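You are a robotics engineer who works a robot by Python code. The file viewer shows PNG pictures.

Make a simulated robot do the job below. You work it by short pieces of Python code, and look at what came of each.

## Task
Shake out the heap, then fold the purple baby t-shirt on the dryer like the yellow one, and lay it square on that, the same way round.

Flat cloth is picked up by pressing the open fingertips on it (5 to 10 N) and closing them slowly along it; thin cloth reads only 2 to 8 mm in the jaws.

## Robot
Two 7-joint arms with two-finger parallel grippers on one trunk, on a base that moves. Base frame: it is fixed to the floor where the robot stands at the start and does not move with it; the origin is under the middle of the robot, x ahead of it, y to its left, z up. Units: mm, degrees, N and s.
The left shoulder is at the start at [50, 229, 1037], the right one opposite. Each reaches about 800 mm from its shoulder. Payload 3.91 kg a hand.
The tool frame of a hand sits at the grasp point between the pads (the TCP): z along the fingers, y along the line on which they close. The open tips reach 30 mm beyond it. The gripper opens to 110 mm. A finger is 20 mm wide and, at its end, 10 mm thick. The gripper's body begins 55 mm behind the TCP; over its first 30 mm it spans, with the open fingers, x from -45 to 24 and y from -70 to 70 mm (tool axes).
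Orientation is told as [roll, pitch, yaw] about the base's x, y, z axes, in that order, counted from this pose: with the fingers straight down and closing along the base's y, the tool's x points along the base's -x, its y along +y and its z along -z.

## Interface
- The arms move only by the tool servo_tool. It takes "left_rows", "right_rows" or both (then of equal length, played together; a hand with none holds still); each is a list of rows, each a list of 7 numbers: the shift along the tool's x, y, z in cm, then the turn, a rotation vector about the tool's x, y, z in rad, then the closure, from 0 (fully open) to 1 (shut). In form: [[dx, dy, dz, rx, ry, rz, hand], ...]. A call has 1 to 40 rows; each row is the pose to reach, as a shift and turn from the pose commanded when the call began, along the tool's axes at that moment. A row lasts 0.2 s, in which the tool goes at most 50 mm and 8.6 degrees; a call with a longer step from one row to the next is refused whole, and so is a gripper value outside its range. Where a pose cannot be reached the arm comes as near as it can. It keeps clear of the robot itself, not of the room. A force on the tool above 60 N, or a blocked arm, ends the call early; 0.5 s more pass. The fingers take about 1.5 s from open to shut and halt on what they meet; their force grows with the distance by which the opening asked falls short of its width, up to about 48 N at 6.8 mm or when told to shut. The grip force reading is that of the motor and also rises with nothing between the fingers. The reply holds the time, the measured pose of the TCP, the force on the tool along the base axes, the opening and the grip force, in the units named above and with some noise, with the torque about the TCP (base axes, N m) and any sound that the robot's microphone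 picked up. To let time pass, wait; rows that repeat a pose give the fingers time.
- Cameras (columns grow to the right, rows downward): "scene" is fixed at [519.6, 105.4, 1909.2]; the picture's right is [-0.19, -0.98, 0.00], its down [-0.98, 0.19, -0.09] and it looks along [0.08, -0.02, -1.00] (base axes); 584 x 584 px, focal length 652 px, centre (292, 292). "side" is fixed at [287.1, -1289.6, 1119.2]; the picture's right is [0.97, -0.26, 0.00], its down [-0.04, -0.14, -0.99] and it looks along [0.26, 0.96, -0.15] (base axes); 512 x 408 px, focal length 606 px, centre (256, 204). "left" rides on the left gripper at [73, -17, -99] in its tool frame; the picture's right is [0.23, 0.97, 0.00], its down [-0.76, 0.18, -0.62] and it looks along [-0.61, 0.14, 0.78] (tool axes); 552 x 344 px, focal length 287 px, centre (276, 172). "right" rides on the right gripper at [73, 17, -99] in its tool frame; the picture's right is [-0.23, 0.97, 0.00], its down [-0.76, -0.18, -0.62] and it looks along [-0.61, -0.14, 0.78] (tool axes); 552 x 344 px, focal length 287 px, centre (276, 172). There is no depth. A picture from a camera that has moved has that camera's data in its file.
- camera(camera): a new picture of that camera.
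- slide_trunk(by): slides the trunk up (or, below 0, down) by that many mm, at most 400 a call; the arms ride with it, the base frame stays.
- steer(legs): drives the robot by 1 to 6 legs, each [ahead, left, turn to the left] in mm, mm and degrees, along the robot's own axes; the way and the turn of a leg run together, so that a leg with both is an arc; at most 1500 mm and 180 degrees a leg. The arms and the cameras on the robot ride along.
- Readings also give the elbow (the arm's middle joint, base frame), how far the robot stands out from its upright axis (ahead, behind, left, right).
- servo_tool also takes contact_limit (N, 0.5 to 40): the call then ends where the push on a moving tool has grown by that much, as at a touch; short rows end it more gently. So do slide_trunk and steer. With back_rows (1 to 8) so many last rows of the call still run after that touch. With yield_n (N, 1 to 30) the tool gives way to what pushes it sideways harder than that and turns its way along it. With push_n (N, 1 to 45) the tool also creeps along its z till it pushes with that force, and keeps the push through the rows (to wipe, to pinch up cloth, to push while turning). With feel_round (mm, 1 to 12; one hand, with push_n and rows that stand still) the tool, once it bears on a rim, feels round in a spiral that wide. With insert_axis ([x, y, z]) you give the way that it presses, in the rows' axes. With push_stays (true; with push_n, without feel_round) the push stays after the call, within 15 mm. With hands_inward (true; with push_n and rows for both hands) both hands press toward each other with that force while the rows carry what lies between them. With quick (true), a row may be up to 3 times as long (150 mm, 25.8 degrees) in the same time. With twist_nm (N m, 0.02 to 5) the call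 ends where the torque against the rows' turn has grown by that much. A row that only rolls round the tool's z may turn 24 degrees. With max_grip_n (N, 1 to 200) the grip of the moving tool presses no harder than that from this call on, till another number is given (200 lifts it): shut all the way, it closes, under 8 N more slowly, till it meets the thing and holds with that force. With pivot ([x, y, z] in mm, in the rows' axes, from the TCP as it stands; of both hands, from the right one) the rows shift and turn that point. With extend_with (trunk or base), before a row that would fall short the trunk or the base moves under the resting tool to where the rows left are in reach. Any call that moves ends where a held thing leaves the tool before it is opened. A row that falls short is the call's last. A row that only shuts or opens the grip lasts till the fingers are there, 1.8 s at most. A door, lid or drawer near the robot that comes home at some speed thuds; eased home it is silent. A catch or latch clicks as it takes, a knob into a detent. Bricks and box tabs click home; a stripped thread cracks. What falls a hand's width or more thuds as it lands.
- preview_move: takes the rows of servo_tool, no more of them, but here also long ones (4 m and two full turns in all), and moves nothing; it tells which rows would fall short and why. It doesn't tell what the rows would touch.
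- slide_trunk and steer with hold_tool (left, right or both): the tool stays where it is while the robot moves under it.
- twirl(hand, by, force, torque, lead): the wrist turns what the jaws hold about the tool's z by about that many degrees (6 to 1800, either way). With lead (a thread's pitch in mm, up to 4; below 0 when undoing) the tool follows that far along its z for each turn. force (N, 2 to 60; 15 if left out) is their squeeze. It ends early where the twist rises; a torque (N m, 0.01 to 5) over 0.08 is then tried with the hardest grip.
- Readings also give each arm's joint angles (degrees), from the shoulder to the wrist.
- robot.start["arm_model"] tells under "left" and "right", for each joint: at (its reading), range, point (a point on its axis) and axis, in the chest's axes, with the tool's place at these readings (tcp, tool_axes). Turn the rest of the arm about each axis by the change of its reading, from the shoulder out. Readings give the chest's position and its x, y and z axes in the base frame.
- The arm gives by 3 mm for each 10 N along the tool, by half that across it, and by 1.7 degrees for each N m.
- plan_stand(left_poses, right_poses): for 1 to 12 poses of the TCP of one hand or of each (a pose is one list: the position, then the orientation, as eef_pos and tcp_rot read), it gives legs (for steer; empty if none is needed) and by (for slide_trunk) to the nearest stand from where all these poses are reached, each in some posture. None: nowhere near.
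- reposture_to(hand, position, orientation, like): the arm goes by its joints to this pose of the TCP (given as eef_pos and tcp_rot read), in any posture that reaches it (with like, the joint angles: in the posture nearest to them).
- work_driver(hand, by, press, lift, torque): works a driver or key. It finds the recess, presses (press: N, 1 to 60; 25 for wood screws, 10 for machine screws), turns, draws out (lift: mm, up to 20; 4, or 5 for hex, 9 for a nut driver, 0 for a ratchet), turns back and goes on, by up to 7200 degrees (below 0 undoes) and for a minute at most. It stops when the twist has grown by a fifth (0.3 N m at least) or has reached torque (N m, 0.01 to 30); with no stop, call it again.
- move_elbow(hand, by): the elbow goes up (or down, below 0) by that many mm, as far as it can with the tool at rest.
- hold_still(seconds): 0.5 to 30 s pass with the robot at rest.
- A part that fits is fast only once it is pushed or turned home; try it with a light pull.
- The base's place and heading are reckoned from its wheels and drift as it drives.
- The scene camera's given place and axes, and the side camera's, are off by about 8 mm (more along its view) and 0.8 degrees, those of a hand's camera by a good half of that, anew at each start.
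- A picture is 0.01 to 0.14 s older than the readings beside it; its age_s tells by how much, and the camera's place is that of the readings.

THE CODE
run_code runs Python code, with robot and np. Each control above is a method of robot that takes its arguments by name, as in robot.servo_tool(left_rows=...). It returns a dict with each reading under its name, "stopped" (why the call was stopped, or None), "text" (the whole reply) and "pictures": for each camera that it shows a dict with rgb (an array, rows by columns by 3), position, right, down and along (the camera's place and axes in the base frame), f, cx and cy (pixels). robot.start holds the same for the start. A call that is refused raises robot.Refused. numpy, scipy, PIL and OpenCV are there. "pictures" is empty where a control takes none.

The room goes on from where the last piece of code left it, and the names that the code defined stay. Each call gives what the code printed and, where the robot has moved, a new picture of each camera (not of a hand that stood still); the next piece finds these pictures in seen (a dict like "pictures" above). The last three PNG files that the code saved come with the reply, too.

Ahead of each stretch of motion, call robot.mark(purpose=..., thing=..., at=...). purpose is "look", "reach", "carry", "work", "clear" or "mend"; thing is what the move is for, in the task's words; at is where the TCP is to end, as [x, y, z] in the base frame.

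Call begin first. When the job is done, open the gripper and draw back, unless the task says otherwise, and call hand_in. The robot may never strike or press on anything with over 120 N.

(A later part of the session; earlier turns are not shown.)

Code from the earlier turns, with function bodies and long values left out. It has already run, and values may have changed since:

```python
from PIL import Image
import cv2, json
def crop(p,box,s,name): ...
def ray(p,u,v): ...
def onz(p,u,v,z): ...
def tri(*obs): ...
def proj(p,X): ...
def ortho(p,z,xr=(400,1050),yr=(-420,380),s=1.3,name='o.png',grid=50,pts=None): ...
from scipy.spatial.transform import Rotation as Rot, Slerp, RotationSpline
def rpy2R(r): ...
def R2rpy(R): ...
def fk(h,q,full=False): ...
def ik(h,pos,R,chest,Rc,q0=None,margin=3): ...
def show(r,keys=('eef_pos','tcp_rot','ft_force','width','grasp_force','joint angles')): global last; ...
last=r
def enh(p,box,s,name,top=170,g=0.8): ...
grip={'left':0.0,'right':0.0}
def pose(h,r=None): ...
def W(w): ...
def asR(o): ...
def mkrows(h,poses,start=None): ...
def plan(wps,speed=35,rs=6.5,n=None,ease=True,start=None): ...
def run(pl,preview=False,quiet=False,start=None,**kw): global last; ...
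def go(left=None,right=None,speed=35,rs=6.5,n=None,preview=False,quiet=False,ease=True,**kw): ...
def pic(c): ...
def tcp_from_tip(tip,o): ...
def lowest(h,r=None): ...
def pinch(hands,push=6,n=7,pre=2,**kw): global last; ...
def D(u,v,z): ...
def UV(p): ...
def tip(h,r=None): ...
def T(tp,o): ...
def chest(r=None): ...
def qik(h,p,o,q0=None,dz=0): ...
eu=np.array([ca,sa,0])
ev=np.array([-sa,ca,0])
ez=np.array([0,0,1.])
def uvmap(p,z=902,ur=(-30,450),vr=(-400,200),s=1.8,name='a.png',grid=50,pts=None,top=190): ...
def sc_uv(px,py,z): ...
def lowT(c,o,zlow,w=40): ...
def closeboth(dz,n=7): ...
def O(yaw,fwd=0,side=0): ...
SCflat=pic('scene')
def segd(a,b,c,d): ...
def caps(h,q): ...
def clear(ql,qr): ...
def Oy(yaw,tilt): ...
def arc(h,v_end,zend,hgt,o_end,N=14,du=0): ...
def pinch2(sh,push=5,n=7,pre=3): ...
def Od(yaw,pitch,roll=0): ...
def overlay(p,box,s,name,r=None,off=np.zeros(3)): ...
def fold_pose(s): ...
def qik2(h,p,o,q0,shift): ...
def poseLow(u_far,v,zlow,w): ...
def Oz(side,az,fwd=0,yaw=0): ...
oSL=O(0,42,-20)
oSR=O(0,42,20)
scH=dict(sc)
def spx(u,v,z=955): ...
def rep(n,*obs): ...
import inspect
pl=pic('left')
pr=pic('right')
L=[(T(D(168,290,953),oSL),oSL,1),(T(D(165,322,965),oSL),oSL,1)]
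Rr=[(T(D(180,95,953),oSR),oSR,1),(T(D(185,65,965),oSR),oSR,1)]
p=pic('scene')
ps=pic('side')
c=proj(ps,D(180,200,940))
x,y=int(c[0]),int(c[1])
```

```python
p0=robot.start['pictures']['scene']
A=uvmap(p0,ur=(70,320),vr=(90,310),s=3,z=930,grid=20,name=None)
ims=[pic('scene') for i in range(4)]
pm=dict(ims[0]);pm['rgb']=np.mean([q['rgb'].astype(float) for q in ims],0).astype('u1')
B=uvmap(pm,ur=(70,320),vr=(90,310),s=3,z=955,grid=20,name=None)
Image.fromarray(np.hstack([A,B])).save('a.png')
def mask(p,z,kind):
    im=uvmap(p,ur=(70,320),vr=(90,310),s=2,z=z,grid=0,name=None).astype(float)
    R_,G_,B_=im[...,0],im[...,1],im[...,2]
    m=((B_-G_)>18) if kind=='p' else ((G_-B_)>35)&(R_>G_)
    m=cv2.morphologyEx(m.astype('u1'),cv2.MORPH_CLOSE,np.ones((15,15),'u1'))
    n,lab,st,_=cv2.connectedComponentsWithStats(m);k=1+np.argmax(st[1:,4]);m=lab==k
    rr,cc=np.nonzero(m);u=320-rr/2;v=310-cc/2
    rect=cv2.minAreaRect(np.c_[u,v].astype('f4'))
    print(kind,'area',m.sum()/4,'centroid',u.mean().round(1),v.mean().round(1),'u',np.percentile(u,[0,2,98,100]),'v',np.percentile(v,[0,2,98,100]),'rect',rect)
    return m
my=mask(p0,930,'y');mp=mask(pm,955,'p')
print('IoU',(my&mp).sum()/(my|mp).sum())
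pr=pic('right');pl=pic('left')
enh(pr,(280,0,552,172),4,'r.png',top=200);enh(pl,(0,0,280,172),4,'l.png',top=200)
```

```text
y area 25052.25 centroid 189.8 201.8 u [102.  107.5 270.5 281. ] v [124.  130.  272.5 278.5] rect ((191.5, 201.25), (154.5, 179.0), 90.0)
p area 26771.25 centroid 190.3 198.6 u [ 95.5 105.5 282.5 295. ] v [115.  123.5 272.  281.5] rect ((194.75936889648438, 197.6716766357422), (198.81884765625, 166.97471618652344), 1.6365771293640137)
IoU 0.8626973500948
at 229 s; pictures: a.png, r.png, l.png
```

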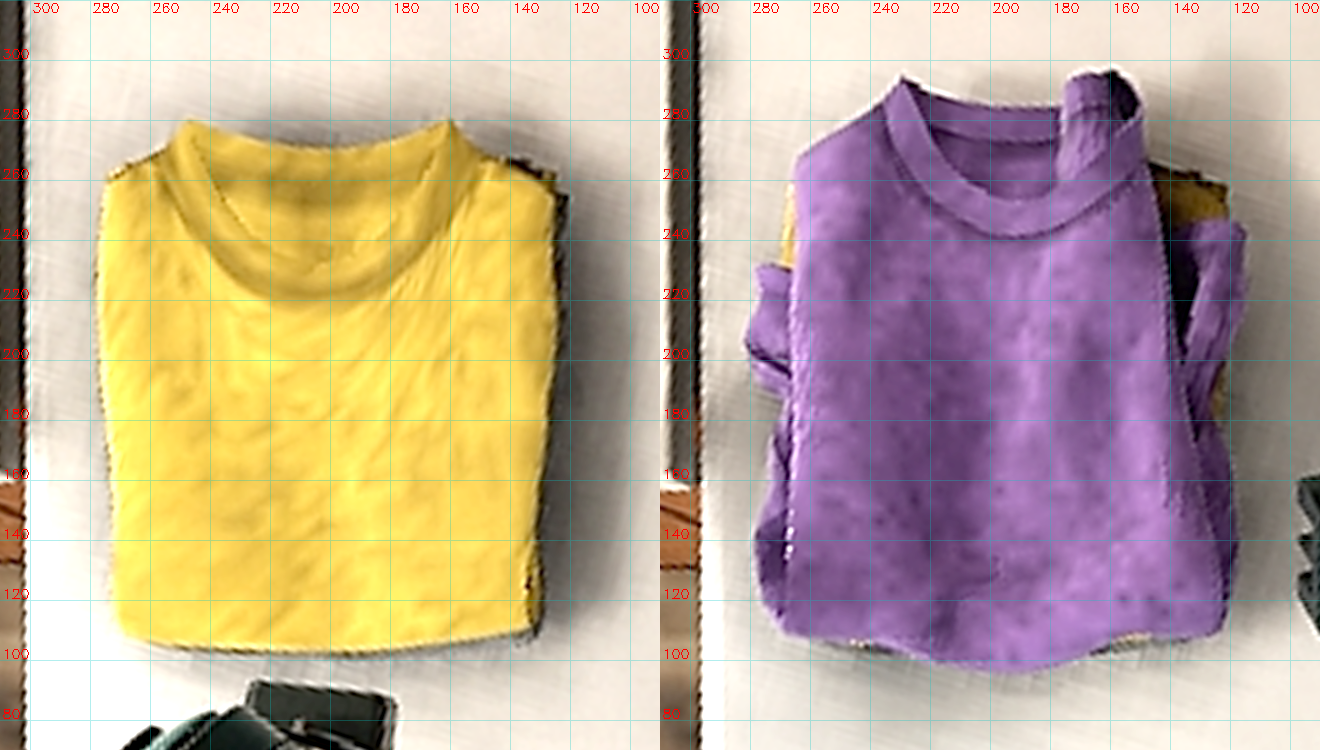

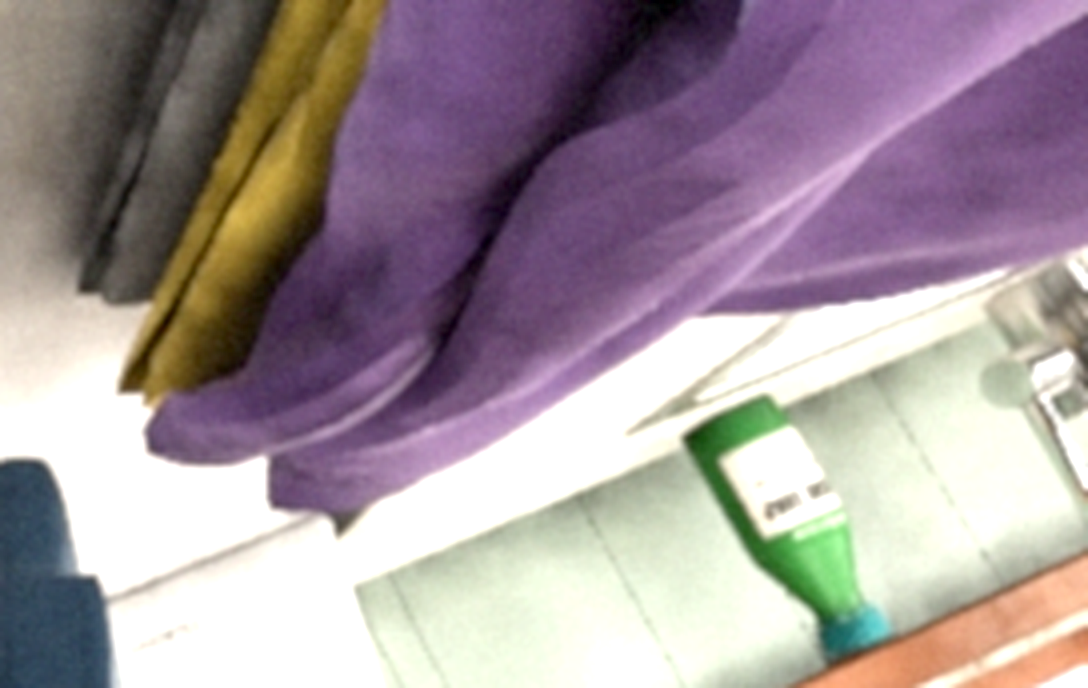

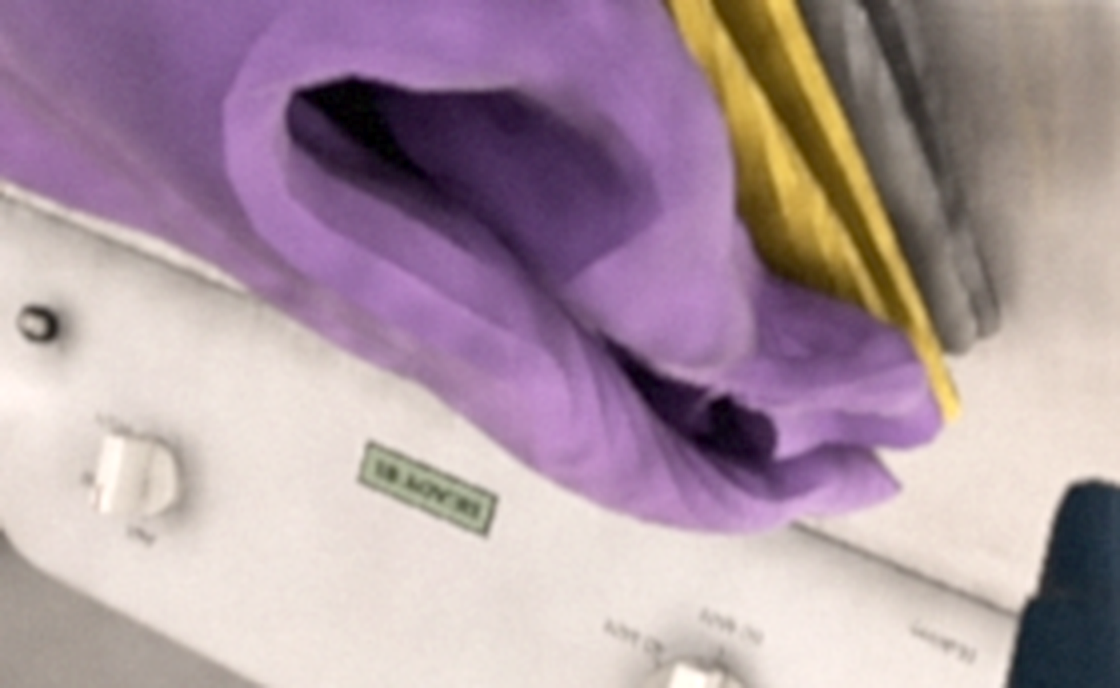

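```python
ims=[pic('side') for i in range(8)]
sm=dict(ims[0]);sm['rgb']=np.mean([q['rgb'].astype(float) for q in ims],0).astype('u1')
enh(sm,(188,155,288,215),11,'s.png',top=150,g=0.7)
uvmap(pm,ur=(200,310),vr=(105,295),s=6,z=955,grid=0,name='a.png',top=170)
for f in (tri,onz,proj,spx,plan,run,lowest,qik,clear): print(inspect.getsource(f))
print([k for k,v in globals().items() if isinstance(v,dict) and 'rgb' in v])
```

```text
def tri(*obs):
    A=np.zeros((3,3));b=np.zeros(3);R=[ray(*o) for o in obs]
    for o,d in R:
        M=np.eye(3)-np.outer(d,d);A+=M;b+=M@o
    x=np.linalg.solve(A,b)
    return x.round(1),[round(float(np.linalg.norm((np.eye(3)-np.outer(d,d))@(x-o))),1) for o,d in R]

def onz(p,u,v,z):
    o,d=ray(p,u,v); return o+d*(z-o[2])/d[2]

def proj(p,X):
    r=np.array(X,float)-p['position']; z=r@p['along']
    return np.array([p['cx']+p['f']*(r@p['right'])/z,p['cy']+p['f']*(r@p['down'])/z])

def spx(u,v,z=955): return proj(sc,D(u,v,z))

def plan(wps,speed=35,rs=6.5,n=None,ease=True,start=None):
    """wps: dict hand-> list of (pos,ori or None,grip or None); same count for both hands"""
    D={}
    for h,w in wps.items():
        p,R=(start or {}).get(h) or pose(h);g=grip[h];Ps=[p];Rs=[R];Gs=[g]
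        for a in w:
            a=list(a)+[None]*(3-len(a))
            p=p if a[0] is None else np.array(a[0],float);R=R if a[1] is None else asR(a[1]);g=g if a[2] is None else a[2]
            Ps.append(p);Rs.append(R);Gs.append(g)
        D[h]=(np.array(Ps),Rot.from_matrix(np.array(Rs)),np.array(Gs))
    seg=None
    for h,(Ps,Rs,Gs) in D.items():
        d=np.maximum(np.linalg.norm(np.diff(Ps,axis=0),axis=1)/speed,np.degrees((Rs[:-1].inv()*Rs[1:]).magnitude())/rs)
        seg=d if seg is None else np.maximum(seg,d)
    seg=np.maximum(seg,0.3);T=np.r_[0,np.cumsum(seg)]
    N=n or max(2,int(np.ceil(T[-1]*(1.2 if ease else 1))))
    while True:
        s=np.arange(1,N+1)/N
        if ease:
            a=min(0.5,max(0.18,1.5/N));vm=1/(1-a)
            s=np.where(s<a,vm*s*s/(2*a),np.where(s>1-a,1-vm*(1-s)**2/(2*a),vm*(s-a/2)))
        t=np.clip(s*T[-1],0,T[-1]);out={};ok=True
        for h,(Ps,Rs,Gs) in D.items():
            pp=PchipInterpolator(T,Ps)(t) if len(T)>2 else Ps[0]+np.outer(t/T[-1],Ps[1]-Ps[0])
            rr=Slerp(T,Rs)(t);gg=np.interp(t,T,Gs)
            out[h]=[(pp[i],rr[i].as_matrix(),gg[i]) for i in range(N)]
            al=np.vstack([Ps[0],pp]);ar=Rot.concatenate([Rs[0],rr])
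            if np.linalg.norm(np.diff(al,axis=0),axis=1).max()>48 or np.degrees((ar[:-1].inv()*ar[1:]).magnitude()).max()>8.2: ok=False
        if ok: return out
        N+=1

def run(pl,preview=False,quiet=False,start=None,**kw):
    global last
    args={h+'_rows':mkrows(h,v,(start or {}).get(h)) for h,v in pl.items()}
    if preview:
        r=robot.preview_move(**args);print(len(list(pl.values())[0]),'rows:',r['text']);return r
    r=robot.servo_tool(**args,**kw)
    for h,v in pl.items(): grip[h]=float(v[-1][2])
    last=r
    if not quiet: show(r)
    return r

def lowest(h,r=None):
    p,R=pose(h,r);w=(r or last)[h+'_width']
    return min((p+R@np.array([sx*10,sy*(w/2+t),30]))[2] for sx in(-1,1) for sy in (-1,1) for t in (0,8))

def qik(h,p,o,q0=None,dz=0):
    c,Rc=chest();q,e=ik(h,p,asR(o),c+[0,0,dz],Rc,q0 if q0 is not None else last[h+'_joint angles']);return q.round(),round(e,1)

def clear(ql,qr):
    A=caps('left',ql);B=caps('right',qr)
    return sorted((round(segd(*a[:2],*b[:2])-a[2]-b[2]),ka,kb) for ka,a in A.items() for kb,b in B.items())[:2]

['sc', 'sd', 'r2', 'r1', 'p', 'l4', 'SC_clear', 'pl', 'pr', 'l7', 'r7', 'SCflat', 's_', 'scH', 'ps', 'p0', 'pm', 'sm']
at 229 s; pictures: s.png, a.png
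```

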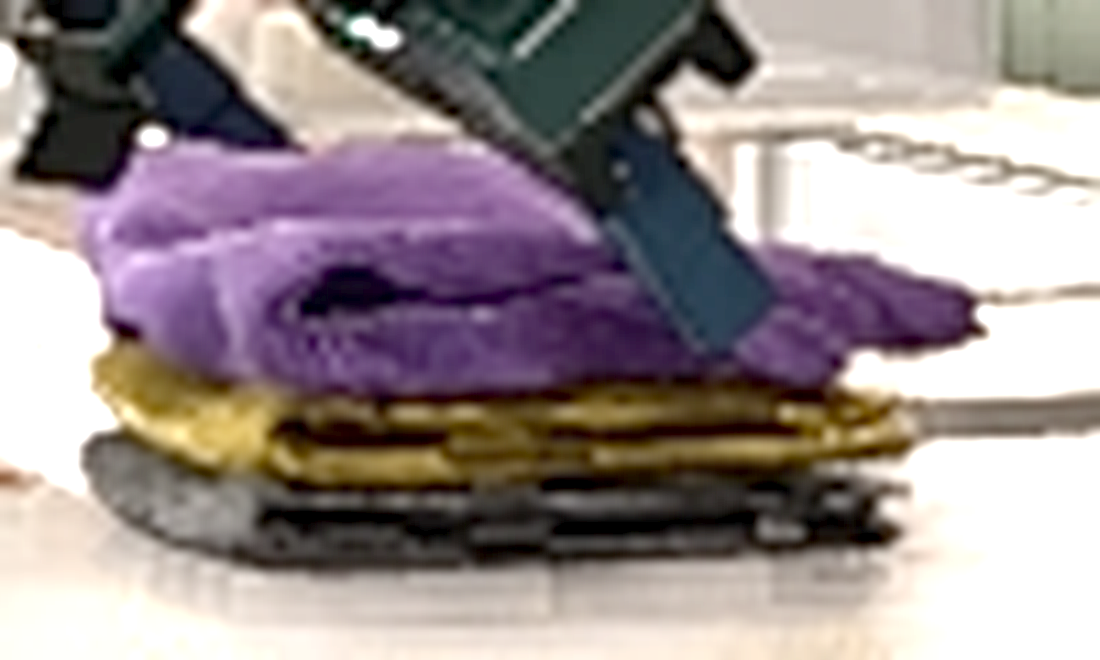

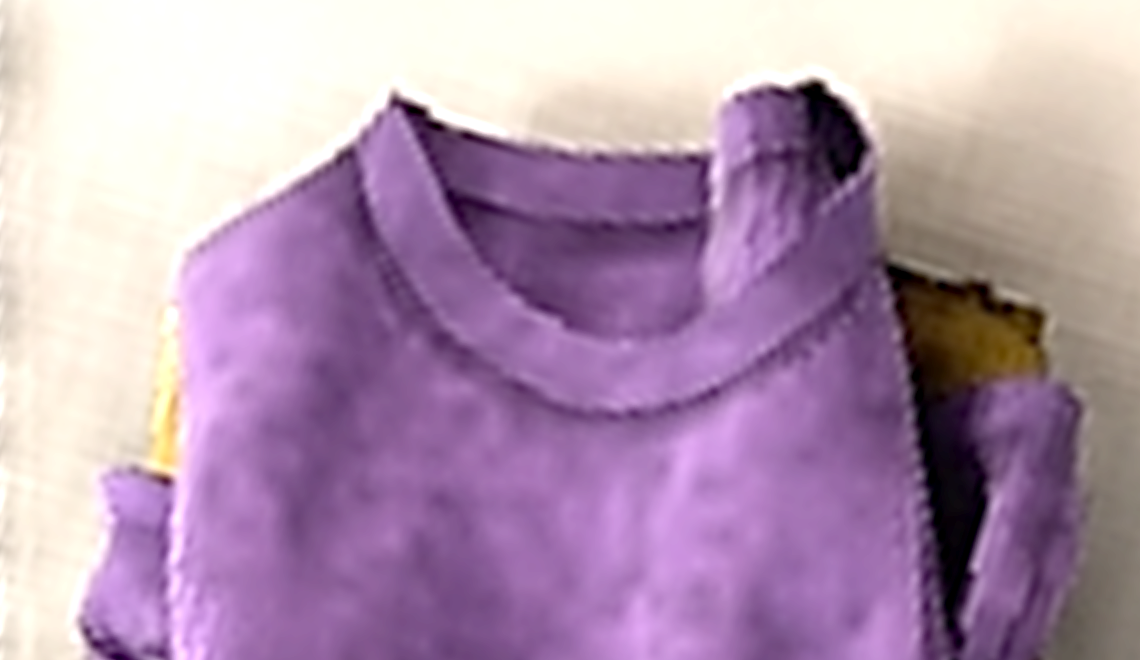

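```python
uvmap(SCflat,ur=(-30,450),vr=(-450,150),s=1.8,z=902,grid=50,name='a.png')
```

```text
at 229 s; pictures: a.png
```

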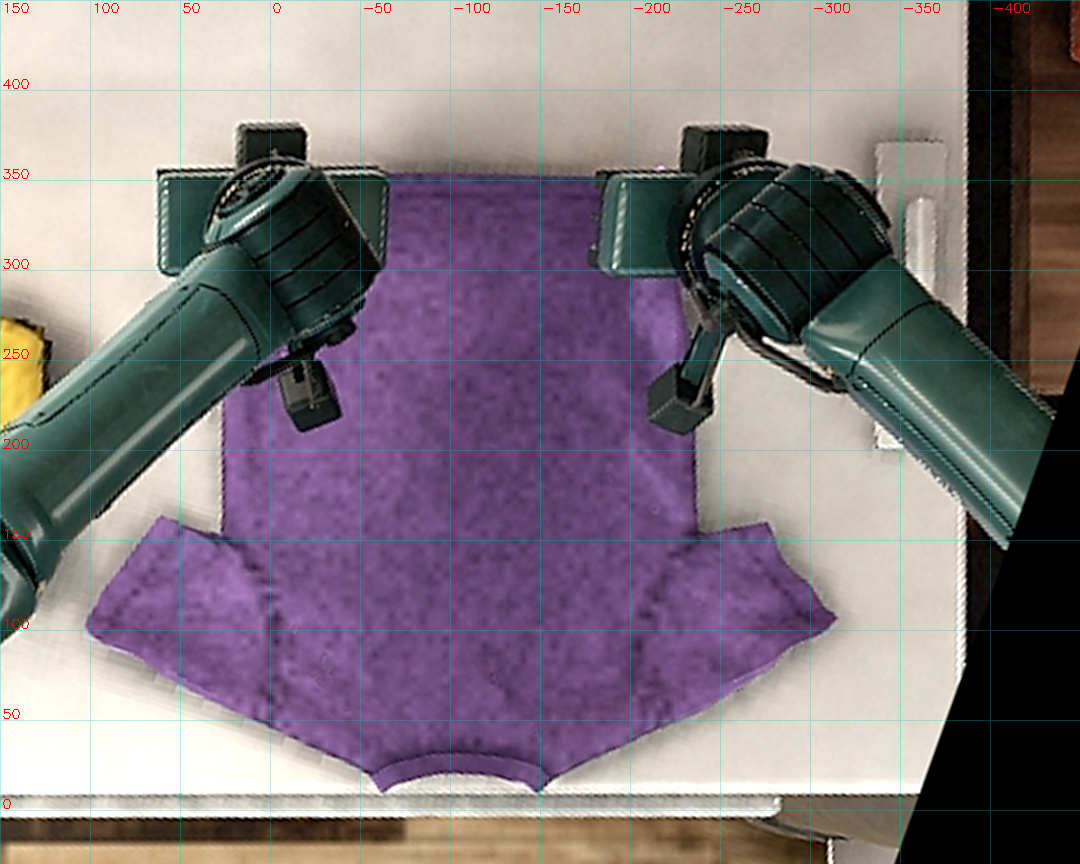

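```python
for az in (0,-10,-20,-30):
    for sd_ in (58,35,15):
        o=Oz(sd_,az)
        print(az,sd_,qik('right',T(D(270,150,950),o),o), np.round(np.array([eu,ev,ez])@o[:,2],2))
oA=Oz(58,-10)
go(right=[(T(D(262,100,965),oA),oA,W(46))],speed=30,preview=True)
print(grip)
print(last['text'])
```

```text
0 58 (array([  64.,    0.,  -40.,   30.,  -90.,   70., -169.]), np.float64(25.3)) [-0.    0.85 -0.53]
0 35 (array([  77.,   -9.,  -62.,   12.,  -88.,   72., -168.]), np.float64(12.2)) [-0.    0.57 -0.82]
0 15 (array([  81.,  -15.,  -70.,   12., -100.,   76., -157.]), np.float64(22.4)) [-0.    0.26 -0.97]
-10 58 (array([  66.,    2.,  -54.,   29.,  -74.,   62., -169.]), np.float64(0.0)) [ 0.15  0.84 -0.53]
-10 35 (array([  76.,   -5.,  -67.,   21.,  -86.,   68., -155.]), np.float64(0.0)) [ 0.1   0.56 -0.82]
-10 15 (array([  81.,  -15.,  -72.,   12.,  -99.,   74., -147.]), np.float64(16.0)) [ 0.04  0.25 -0.97]
-20 58 (array([  62.,   11.,  -61.,   49.,  -78.,   48., -150.]), np.float64(0.0)) [ 0.29  0.8  -0.53]
-20 35 (array([  75.,    3.,  -75.,   39.,  -87.,   60., -134.]), np.float64(0.0)) [ 0.2   0.54 -0.82]
-20 15 (array([  81.,  -15.,  -74.,   12.,  -99.,   73., -136.]), np.float64(10.1)) [ 0.09  0.24 -0.97]
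-30 58 (array([  63.,   16.,  -72.,   60.,  -85.,   34., -129.]), np.float64(0.0)) [ 0.42  0.73 -0.53]
-30 35 (array([  76.,    6.,  -81.,   49.,  -91.,   53., -115.]), np.float64(0.0)) [ 0.29  0.5  -0.82]
-30 15 (array([  81.,  -16.,  -76.,   12.,  -99.,   72., -126.]), np.float64(5.1)) [ 0.13  0.22 -0.97]
11 rows: every row is in reach
{'left': 1.0, 'right': 1.0}
time_s: 228.6
left_eef_pos: [584.0, 345.8, 982.0]
left_tcp_rot: [-20.2, -42.3, 6.2]
left_ft_force: [-0.1, 0.0, -0.3]
left_ft_torque: [-0.02, -0.02, -0.01]
left_width: 0.0
left_grasp_force: 33.2
left_joint angles: [87.3, 63.1, -108.3, 112.6, -132.5, 32.3, -113.4]
left_elbow: [248.1, 588.9, 1213.1]
right_eef_pos: [634.6, 75.2, 981.3]
right_tcp_rot: [20.3, -42.3, 6.4]
right_ft_force: [0.0, -0.9, 0.3]
right_ft_torque: [0.06, 0.02, 0.07]
right_width: 0.0
right_grasp_force: 36.7
right_joint angles: [92.4, 31.2, -114.0, 102.8, -141.0, 40.0, -87.4]
right_elbow: [440.0, -268.1, 1230.0]
left joints allow a turn about the tool's z of: [90.0, -360.0]
right joints allow a turn about the tool's z of: [330.0, -130.0]
trunk travel left (down, up): [-449.0, 54.0]
robot x, y, heading: [86.2, 74.4, 4.9]
stands out: [580.0, 300.0, 560.0, 440.0]
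chest position: [84.4, 76.6, 1226.3]
chest axes: [[0.9964, 0.085, 0.0], [-0.085, 0.9964, 0.0], [0.0, 0.0, 1.0]]
stops so far: 1
at 229 s; pictures: scene, side
```

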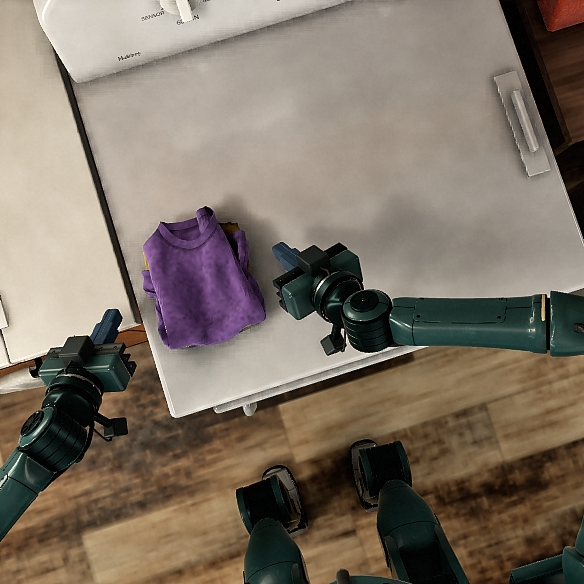

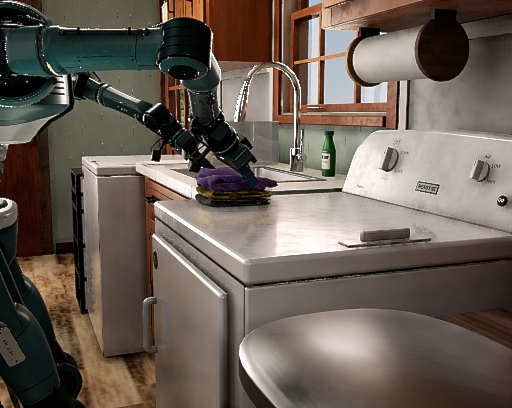

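```python
oA=Oz(58,-20)
from scipy.spatial.transform import Slerp as _S
def mid(a,b,t): return _S([0,1],Rot.from_matrix(np.array([asR(a),asR(b)])))(t).as_matrix()
om=mid(oSR,oA,0.75)
robot.mark(purpose='mend',thing='purple baby t-shirt',at=[float(x) for x in T(D(259,114,964),oA)])
Rr=[(T(D(243,82,970),om),om,W(36)),(T(D(259,114,964),oA),oA,W(46))]
go(right=Rr,speed=28,preview=True)
r=go(right=Rr,speed=28)
print(UV(tip('right')),lowest('right'))
pr2=pic('right');enh(pr2,(100,0,500,260),2.8,'r.png',top=200)
uvmap(pic('scene'),ur=(60,340),vr=(50,350),s=3.2,z=955,grid=20)
```

```text
11 rows: every row is in reach
t 231.2 stopped None
  left eef_pos=[584.1, 345.6, 981.9] tcp_rot=[-20.1, -42.3, 6.2] ft_force=[0.1, 0.2, -0.2] width=0.0 grasp_force=33.6 joint angles=[86.6, 62.9, -108.3, 112.3, -133.5, 32.0, -112.7]
  right eef_pos=[712.5, 122.1, 977.3] tcp_rot=[57.8, 0.4, -13.7] ft_force=[1.0, -0.6, 0.3] width=44.4 grasp_force=0.0 joint angles=[72.6, 20.9, -87.1, 57.0, -50.3, 38.0, -154.8]
   ["right joints allow a turn about the tool's z of: [360.0, -20.0]", 'stops so far: 1']
[259.  114.1 964. ] 935.6898778305576
at 231 s; pictures: scene, right, side, r.png, a.png
```

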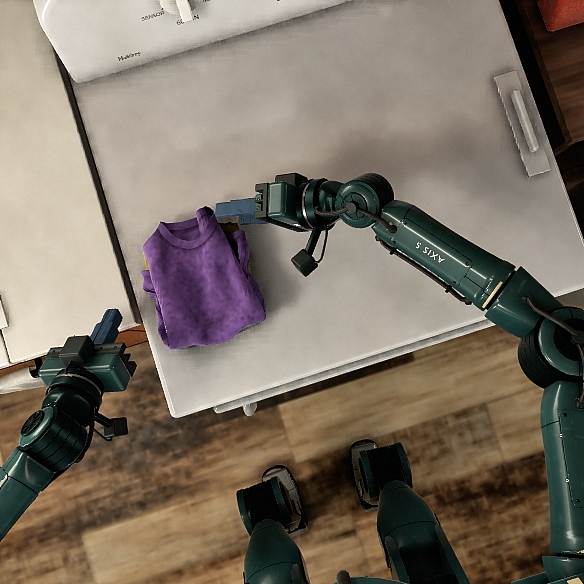

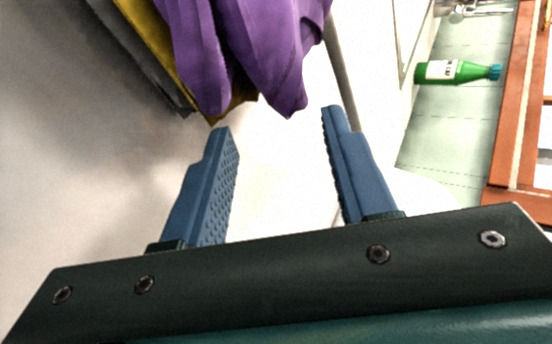

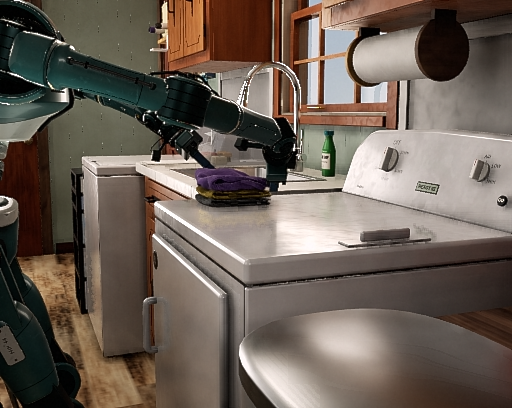

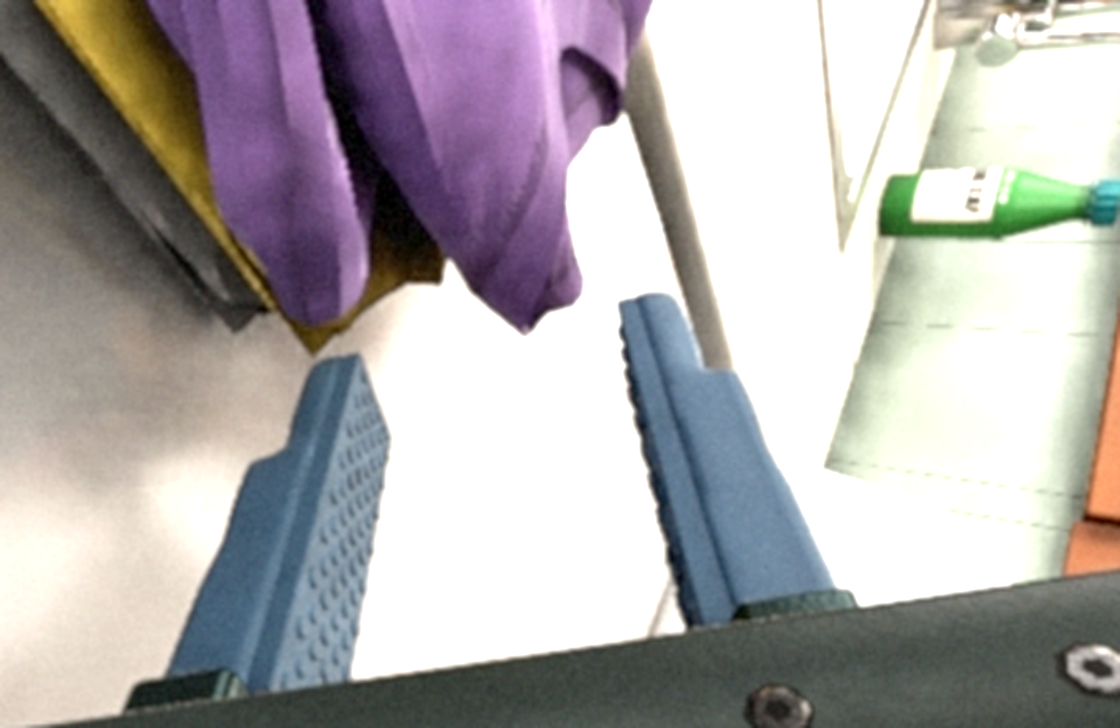

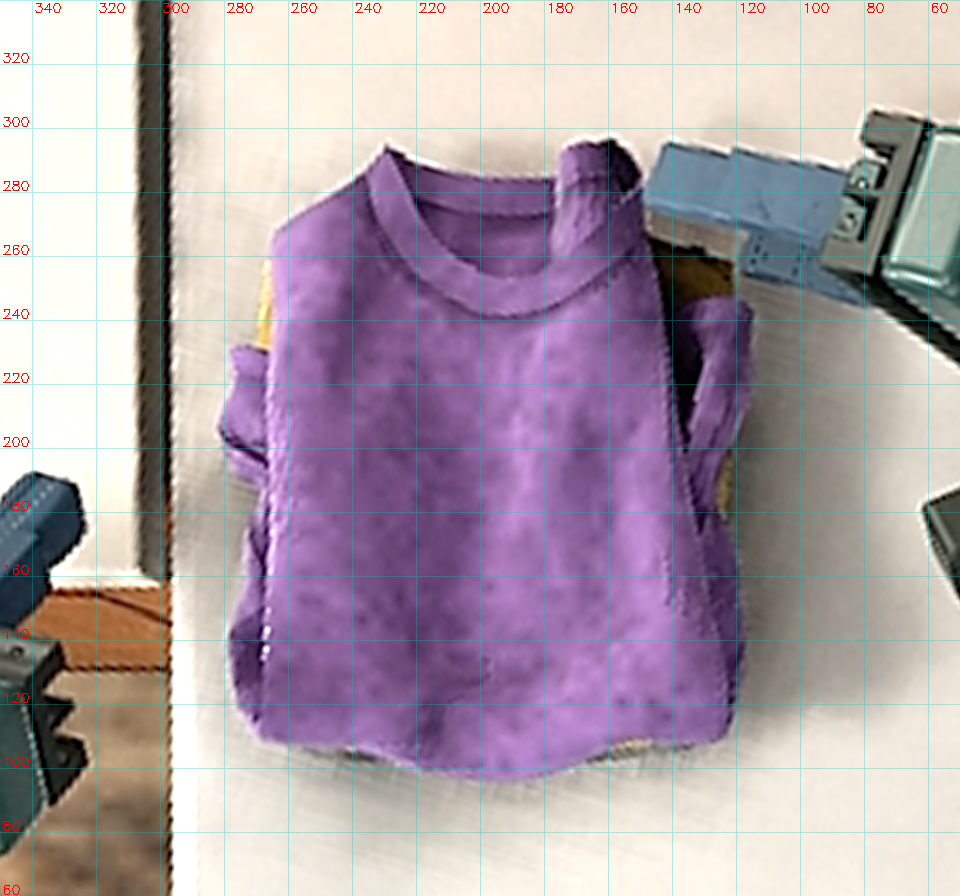

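```python
def rp(x,y): return (pr2,100+x/2.8,y/2.8)
def sp(u,v,z=955):
    c=spx(u,v,z);return (scH,c[0],c[1])
for nm,a,b in (('tip',rp(527,332),sp(296,161)),('ridge',rp(580,290),sp(294,173)),('ytip',rp(441,282),sp(280,160,930)),('hem',rp(320,322),sp(245,118)),('ycorner',rp(313,354),sp(257,122))):
    x,e=tri(a,b);print(nm,UV(x),e)
# silhouette of the roll underside, cut with planes v=const
for xy in ((500,315),(470,285),(448,255),(410,205),(380,165)):
    o,d=ray(*rp(*xy))
    print(xy,[tuple(UV(o+d*((v-UV(o)[1])/(d@ev))).round()) for v in (140,146,152,158)])
def fingers(p,R,w):
    out=[]
    for sy in (-1,1):
        out.append([p+R@np.array([sx*10,sy*(w/2+t),zz]) for sx,t,zz in ((1,0,0),(1,0,30),(-1,0,30),(-1,0,0))])
        out.append([p+R@np.array([sx*10,sy*(w/2+t),zz]) for sx,t,zz in ((1,8,0),(1,8,30),(-1,8,30),(-1,8,0))])
    return out
def drawf(pic_,poses,box,s,name):
    im=np.array(Image.fromarray(pic_['rgb']).crop(box).resize((int((box[2]-box[0])*s),int((box[3]-box[1])*s)),Image.LANCZOS))
    for (p,R,w),col in zip(poses,((255,0,0),(0,255,0),(0,0,255))):
        for poly in fingers(p,R,w):
            pts=np.array([(proj(pic_,X)-box[:2])*s for X in poly]).astype('i4');cv2.polylines(im,[pts],False,col,1)
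    Image.fromarray(im).save(name)
g1=T(D(271,157,961),oA)
drawf(pr2,[(*pose('right'),44.4),(g1,oA,44.4)],(150,20,400,220),4,'r.png')
print([UV(x) for x in fingers(g1,oA,44.4)[0]],[UV(x) for x in fingers(g1,oA,44.4)[2]])
```

```text
tip [287.4 150.3 942.4] [3.4, 3.4]
ridge [283.4 161.3 953.3] [4.1, 4.1]
ytip [269.2 148.7 927.6] [3.6, 3.6]
hem [234.6 107.6 944.5] [2.2, 2.2]
ycorner [250.4 111.8 927.2] [2.5, 2.5]
(500, 315) [(np.float64(274.0), np.float64(140.0), np.float64(946.0)), (np.float64(282.0), np.float64(146.0), np.float64(940.0)), (np.float64(290.0), np.float64(152.0), np.float64(933.0)), (np.float64(297.0), np.float64(158.0), np.float64(926.0))]
(470, 285) [(np.float64(265.0), np.float64(140.0), np.float64(943.0)), (np.float64(272.0), np.float64(146.0), np.float64(936.0)), (np.float64(279.0), np.float64(152.0), np.float64(929.0)), (np.float64(286.0), np.float64(158.0), np.float64(923.0))]
(448, 255) [(np.float64(256.0), np.float64(140.0), np.float64(942.0)), (np.float64(263.0), np.float64(146.0), np.float64(935.0)), (np.float64(269.0), np.float64(152.0), np.float64(928.0)), (np.float64(276.0), np.float64(158.0), np.float64(922.0))]
(410, 205) [(np.float64(243.0), np.float64(140.0), np.float64(940.0)), (np.float64(249.0), np.float64(146.0), np.float64(933.0)), (np.float64(254.0), np.float64(152.0), np.float64(926.0)), (np.float64(260.0), np.float64(158.0), np.float64(919.0))]
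(380, 165) [(np.float64(234.0), np.float64(140.0), np.float64(939.0)), (np.float64(238.0), np.float64(146.0), np.float64(932.0)), (np.float64(244.0), np.float64(152.0), np.float64(925.0)), (np.float64(248.0), np.float64(158.0), np.float64(918.0))]
[array([250.3, 129.4, 955.4]), array([259. , 153.3, 939.5]), array([277.8, 146.5, 939.5]), array([269.1, 122.6, 955.4])] [array([258.4, 151.6, 993.1]), array([267.1, 175.5, 977.2]), array([285.9, 168.6, 977.2]), array([277.2, 144.7, 993.1])]
at 231 s; pictures: r.png
```

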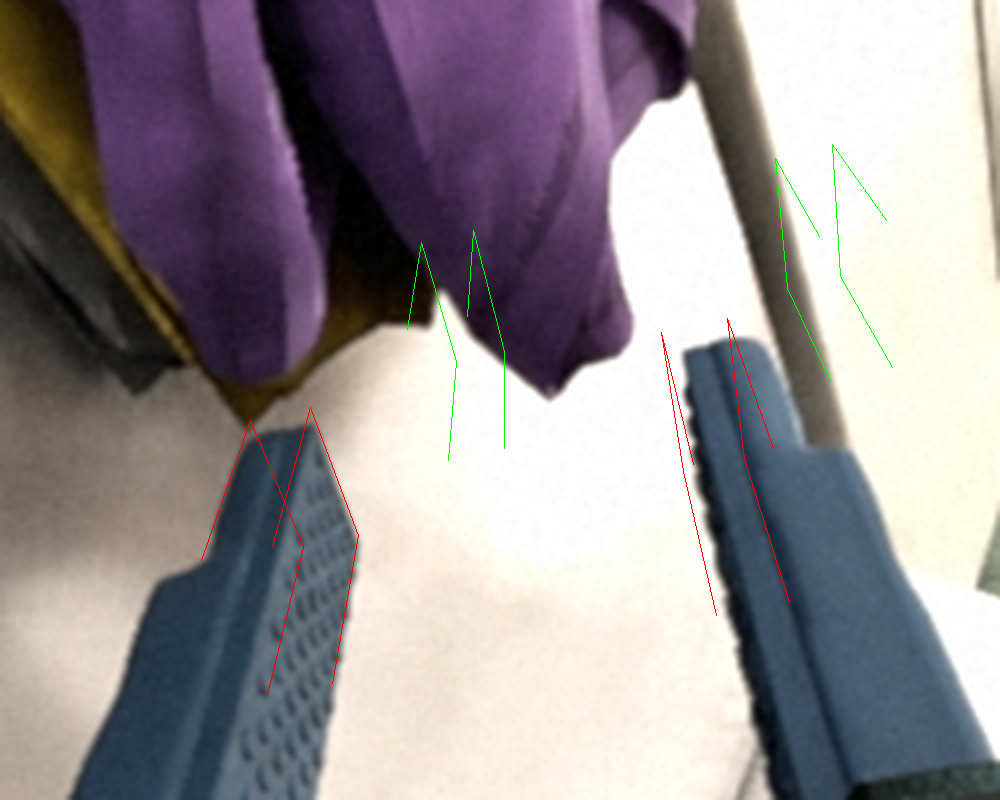

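```python
robot.mark(purpose='mend',thing='purple baby t-shirt',at=[float(x) for x in T(D(274,149,946),oA)])
Rr=[(T(D(271,136,960),oA),oA,W(44)),(T(D(277,156,957.5),oA),oA,W(44))]
r=go(right=Rr,speed=11)
print(UV(tip('right')),lowest('right'))
pr3=pic('right');enh(pr3,(100,0,500,260),2.8,'r.png',top=200)
uvmap(pic('scene'),ur=(60,340),vr=(50,350),s=3.2,z=955,grid=20)
```

```text
t 232.8 stopped None
  left eef_pos=[584.0, 345.5, 981.9] tcp_rot=[-20.1, -42.3, 6.1] ft_force=[-0.1, 0.1, -0.3] width=0.0 grasp_force=33.6 joint angles=[86.6, 62.9, -108.3, 112.3, -133.5, 32.0, -112.7]
  right eef_pos=[725.9, 165.7, 970.8] tcp_rot=[58.3, -0.2, -13.2] ft_force=[1.5, -0.7, 0.4] width=44.4 grasp_force=0.1 joint angles=[71.7, 10.9, -84.9, 44.5, -49.9, 39.9, -158.7]
   ["right joints allow a turn about the tool's z of: [360.0, -20.0]", 'stops so far: 1']
[277.2 156.  957.7] 929.3067010293264
at 233 s; pictures: scene, right, side, r.png, a.png
```

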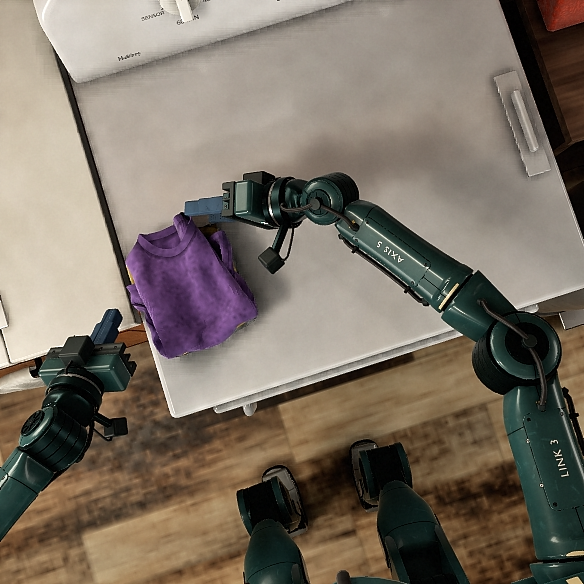

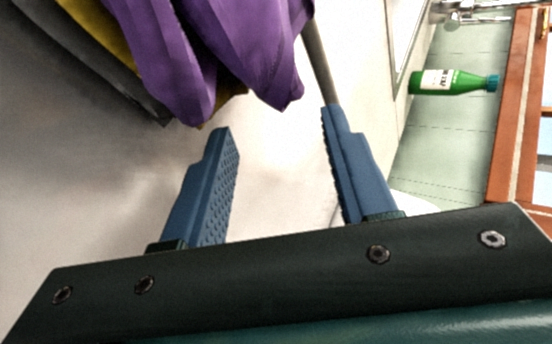

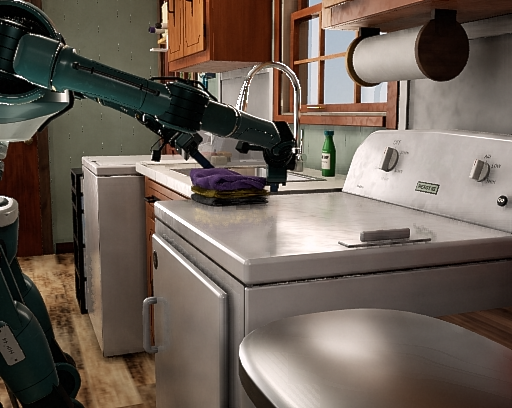

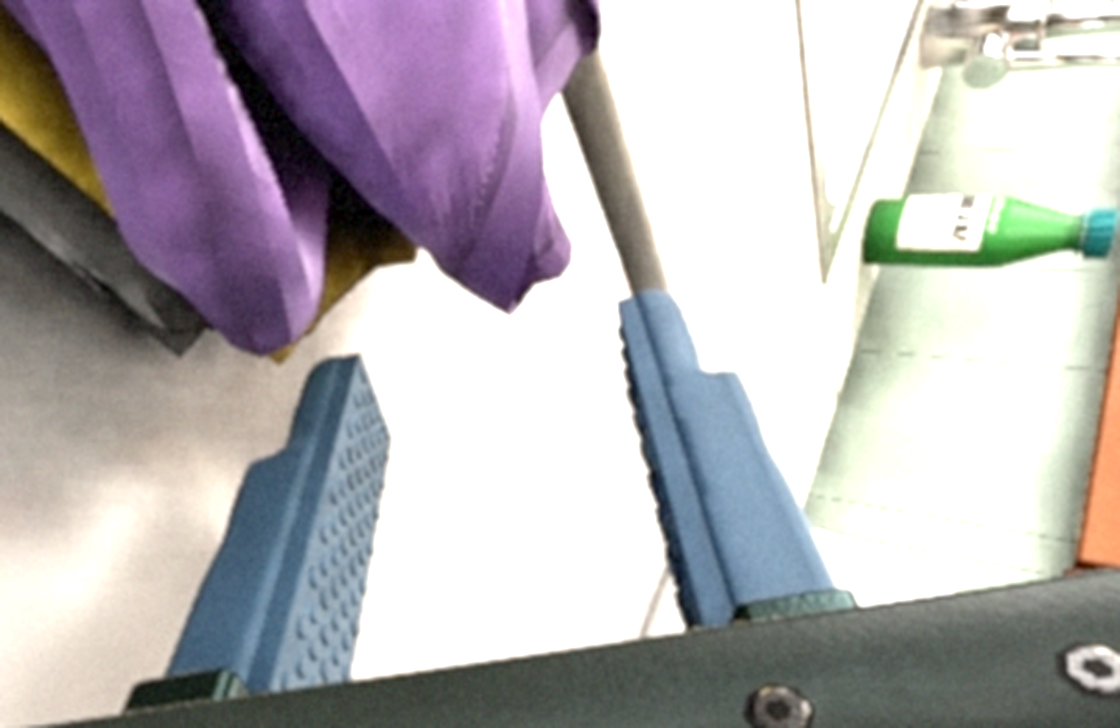

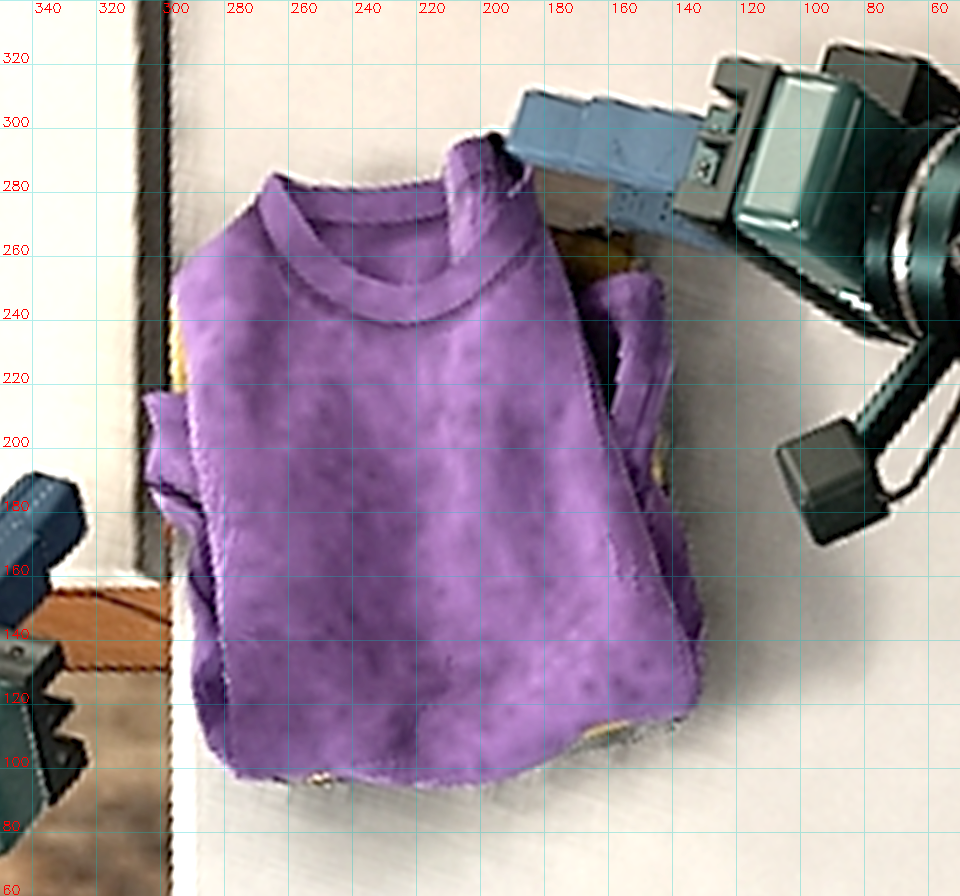

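```python
ims=[pic('scene') for i in range(4)]
pn=dict(ims[0]);pn['rgb']=np.mean([q['rgb'].astype(float) for q in ims],0).astype('u1')
def reg(pa,pb,z=955,init=(0,0,0)):
    """rigid shift of the purple between two scene pictures (scene coords)"""
    from scipy.optimize import minimize
    from scipy.ndimage import map_coordinates,gaussian_filter
    def f(p):
        im=uvmap(p,ur=(40,360),vr=(50,370),s=1,z=z,grid=0,name=None).astype(float)
        return gaussian_filter(np.clip((im[...,2]-im[...,1]),0,25)/25,1.5)
    A,B=f(pa),f(pb);rr,cc=np.mgrid[50:280,60:270];u=360.-rr-191;v=370.-cc-201
    def cost(x):
        c,s=np.cos(np.radians(x[2])),np.sin(np.radians(x[2]))
        U=191+x[0]+c*u-s*v;V=201+x[1]+s*u+c*v
        return ((A[rr,cc]-map_coordinates(B,[360-U,370-V],order=1))**2).mean()
    r=minimize(cost,init,method='Powell');return r.x.round(1),round(r.fun,4)
x_,e_=reg(pm,pn,init=(-2,21,8));print(x_,e_)
def PF(u,v,z,x=None):
    x=x_ if x is None else x
    c,s=np.cos(np.radians(x[2])),np.sin(np.radians(x[2]));a,b=u-177,v-192
    return D(177+x[0]+c*a-s*b,192+x[1]+s*a+c*b,z)
def PFi(p,x=None):
    x=x_ if x is None else x
    q=UV(p);c,s=np.cos(np.radians(x[2])),np.sin(np.radians(x[2]));a,b=q[0]-177-x[0],q[1]-192-x[1]
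    return np.array([177+c*a+s*b,192-s*a+c*b,q[2]]).round(1)
def rp3(x,y): return (pr3,100+x/2.8,y/2.8)
for nm,a,b in (('tip',rp3(510,312),sp(298,196)),('ridge',rp3(569,258),sp(294,208)),('hem',rp3(265,353),sp(254,148))):
    x,e=tri(a,b);print(nm,UV(x),PFi(x),e)
o,d=ray(*rp3(415,258));print('ytip',PFi(o+d*(927.6-o[2])/d[2]))
p_,R_=pose('right');print('now lower finger outer',[PFi(p_+R_@np.array([sx*10,-32.2,30])) for sx in (1,-1)])
oB=Oz(58,-20+x_[2])@Rot.from_euler('z',20,degrees=True).as_matrix()
w=40
gB=PF(277,151.5,941)-oB@np.array([0,-w/2,30])
print('tip pt',UV(gB+25*oB[:,2]),qik('right',gB,oB))
for nm,y_ in (('low pad',-w/2),('low outer',-w/2-10),('up pad',w/2)):
    print(nm,[PFi(gB+oB@np.array([sx*10,y_,zz])) for zz in (30,15) for sx in (1,-1)])
drawf(pr3,[(*pose('right'),44.4),(gB,oB,w)],(150,20,400,220),4,'r.png')
```

```text
[-2.7 20.5  8.6] 0.0173
tip [289.6 185.8 942.1] [287.  148.4 942.1] [3.5, 3.5]
ridge [283.2 196.4 954.1] [282.3 159.8 954.1] [4.0, 4.0]
hem [244.5 137.6 940.9] [235.2 107.4 940.9] [2.7, 2.7]
ytip [271.4 146.2 927.6]
now lower finger outer [array([255.7, 114.3, 927.6]), array([273.2, 104.8, 927.7])]
tip pt [287.1 191.7 959.6] (array([  74.,   -7.,  -80.,   12.,  -45.,   57., -156.]), np.float64(5.6))
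low pad [array([268.8, 156.4, 943.9]), array([285.2, 146.6, 938.1]), array([264.5, 144.5, 951.8]), array([280.9, 134.6, 946. ])]
low outer [array([263.8, 152.9, 935.9]), array([280.3, 143.1, 930.1]), array([259.5, 141. , 943.9]), array([275.9, 131.1, 938.1])]
up pad [array([288.4, 170.5, 975.8]), array([304.8, 160.6, 970. ]), array([284.1, 158.5, 983.7]), array([300.5, 148.6, 977.9])]
at 233 s; pictures: r.png
```

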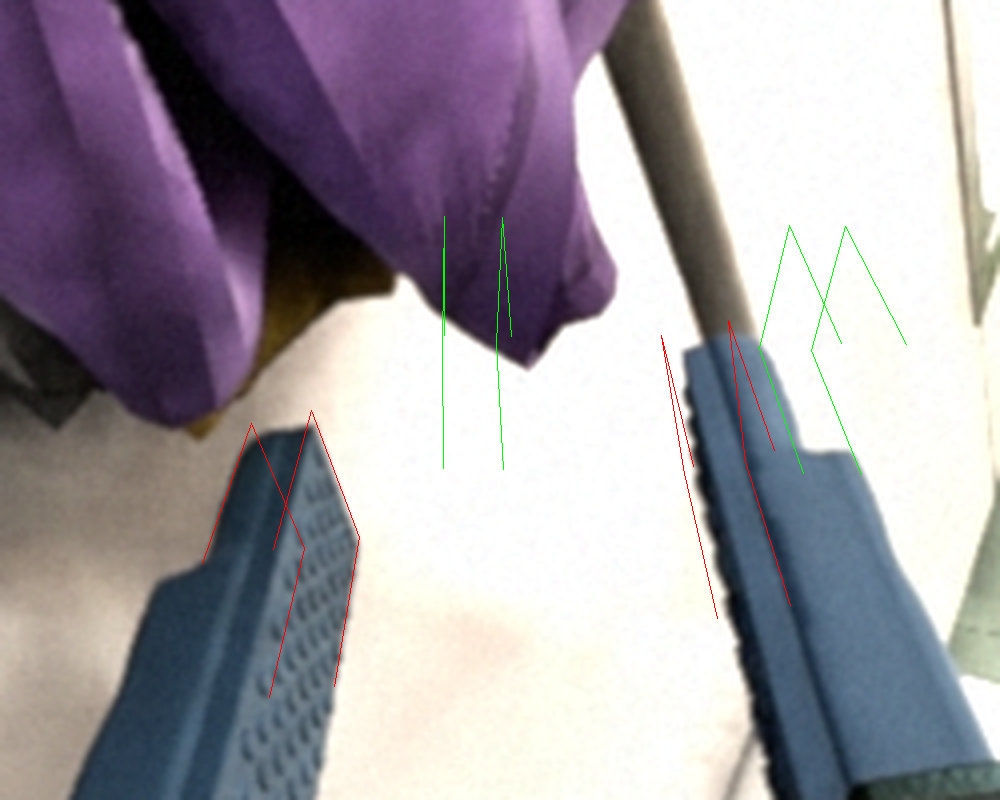

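```python
oP=Oz(-32,25)
oB0=Oz(58,-20)@Rot.from_euler('z',20,degrees=True).as_matrix()
def corners(p,R,w=0): return [p+R@np.array([sx*10,sy*(w/2+t),30]) for sx in (-1,1) for sy in (-1,1) for t in (0,10)]
cs=corners(np.zeros(3),oP);fm=min(cs,key=lambda c:c@ev);print('foremost',np.round([fm@eu,fm@ev,fm[2]],1),'lowest',min(c[2] for c in cs))
def FP(pt): return pt-fm
a0=FP(PF(243,269.5+12,925));a1=FP(PF(243,269.5,925));a2=FP(D(243,272,925))
print(UV(a0),UV(a1),UV(a2),qik('left',a0,oP),qik('left',a2,oP))
oml=mid(oSL,oP,0.7)
wait=D(271,122,947)-oB0@np.array([0,-20,30])
print('wait',UV(wait+25*oB0[:,2]),qik('right',wait,oB0),qik('right',D(277,151.5,941)-oB0@np.array([0,-20,30]),oB0))
p_,R_=pose('right');omr=mid(R_,oB0,0.4)
L=[(a0+22*ez-14*eu+8*ev,oml,1),(a0,oP,1)]
Rr=[(p_+10*ez-16*ev,omr,W(43)),(wait,oB0,W(41))]
go(left=L,right=Rr,speed=25,preview=True)
```

```text
foremost [  1.2 -26.3 -20.1] lowest -30.74063552702483
[224.9 337.2 945.1] [226.7 325.3 945.1] [241.8 298.3 945.1] (array([  73.,   44.,  -85.,   69.,  -76.,   56., -137.]), np.float64(0.0)) (array([  73.,   38.,  -84.,   65.,  -78.,   56., -135.]), np.float64(0.0))
wait [279.4 125.  965.6] (array([  74.,   15.,  -88.,   47.,  -46.,   41., -140.]), np.float64(0.0)) (array([  73.,    9.,  -87.,   40.,  -46.,   41., -141.]), np.float64(0.0))
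9 rows: every row is in reach
at 233 s; pictures: scene, side
```

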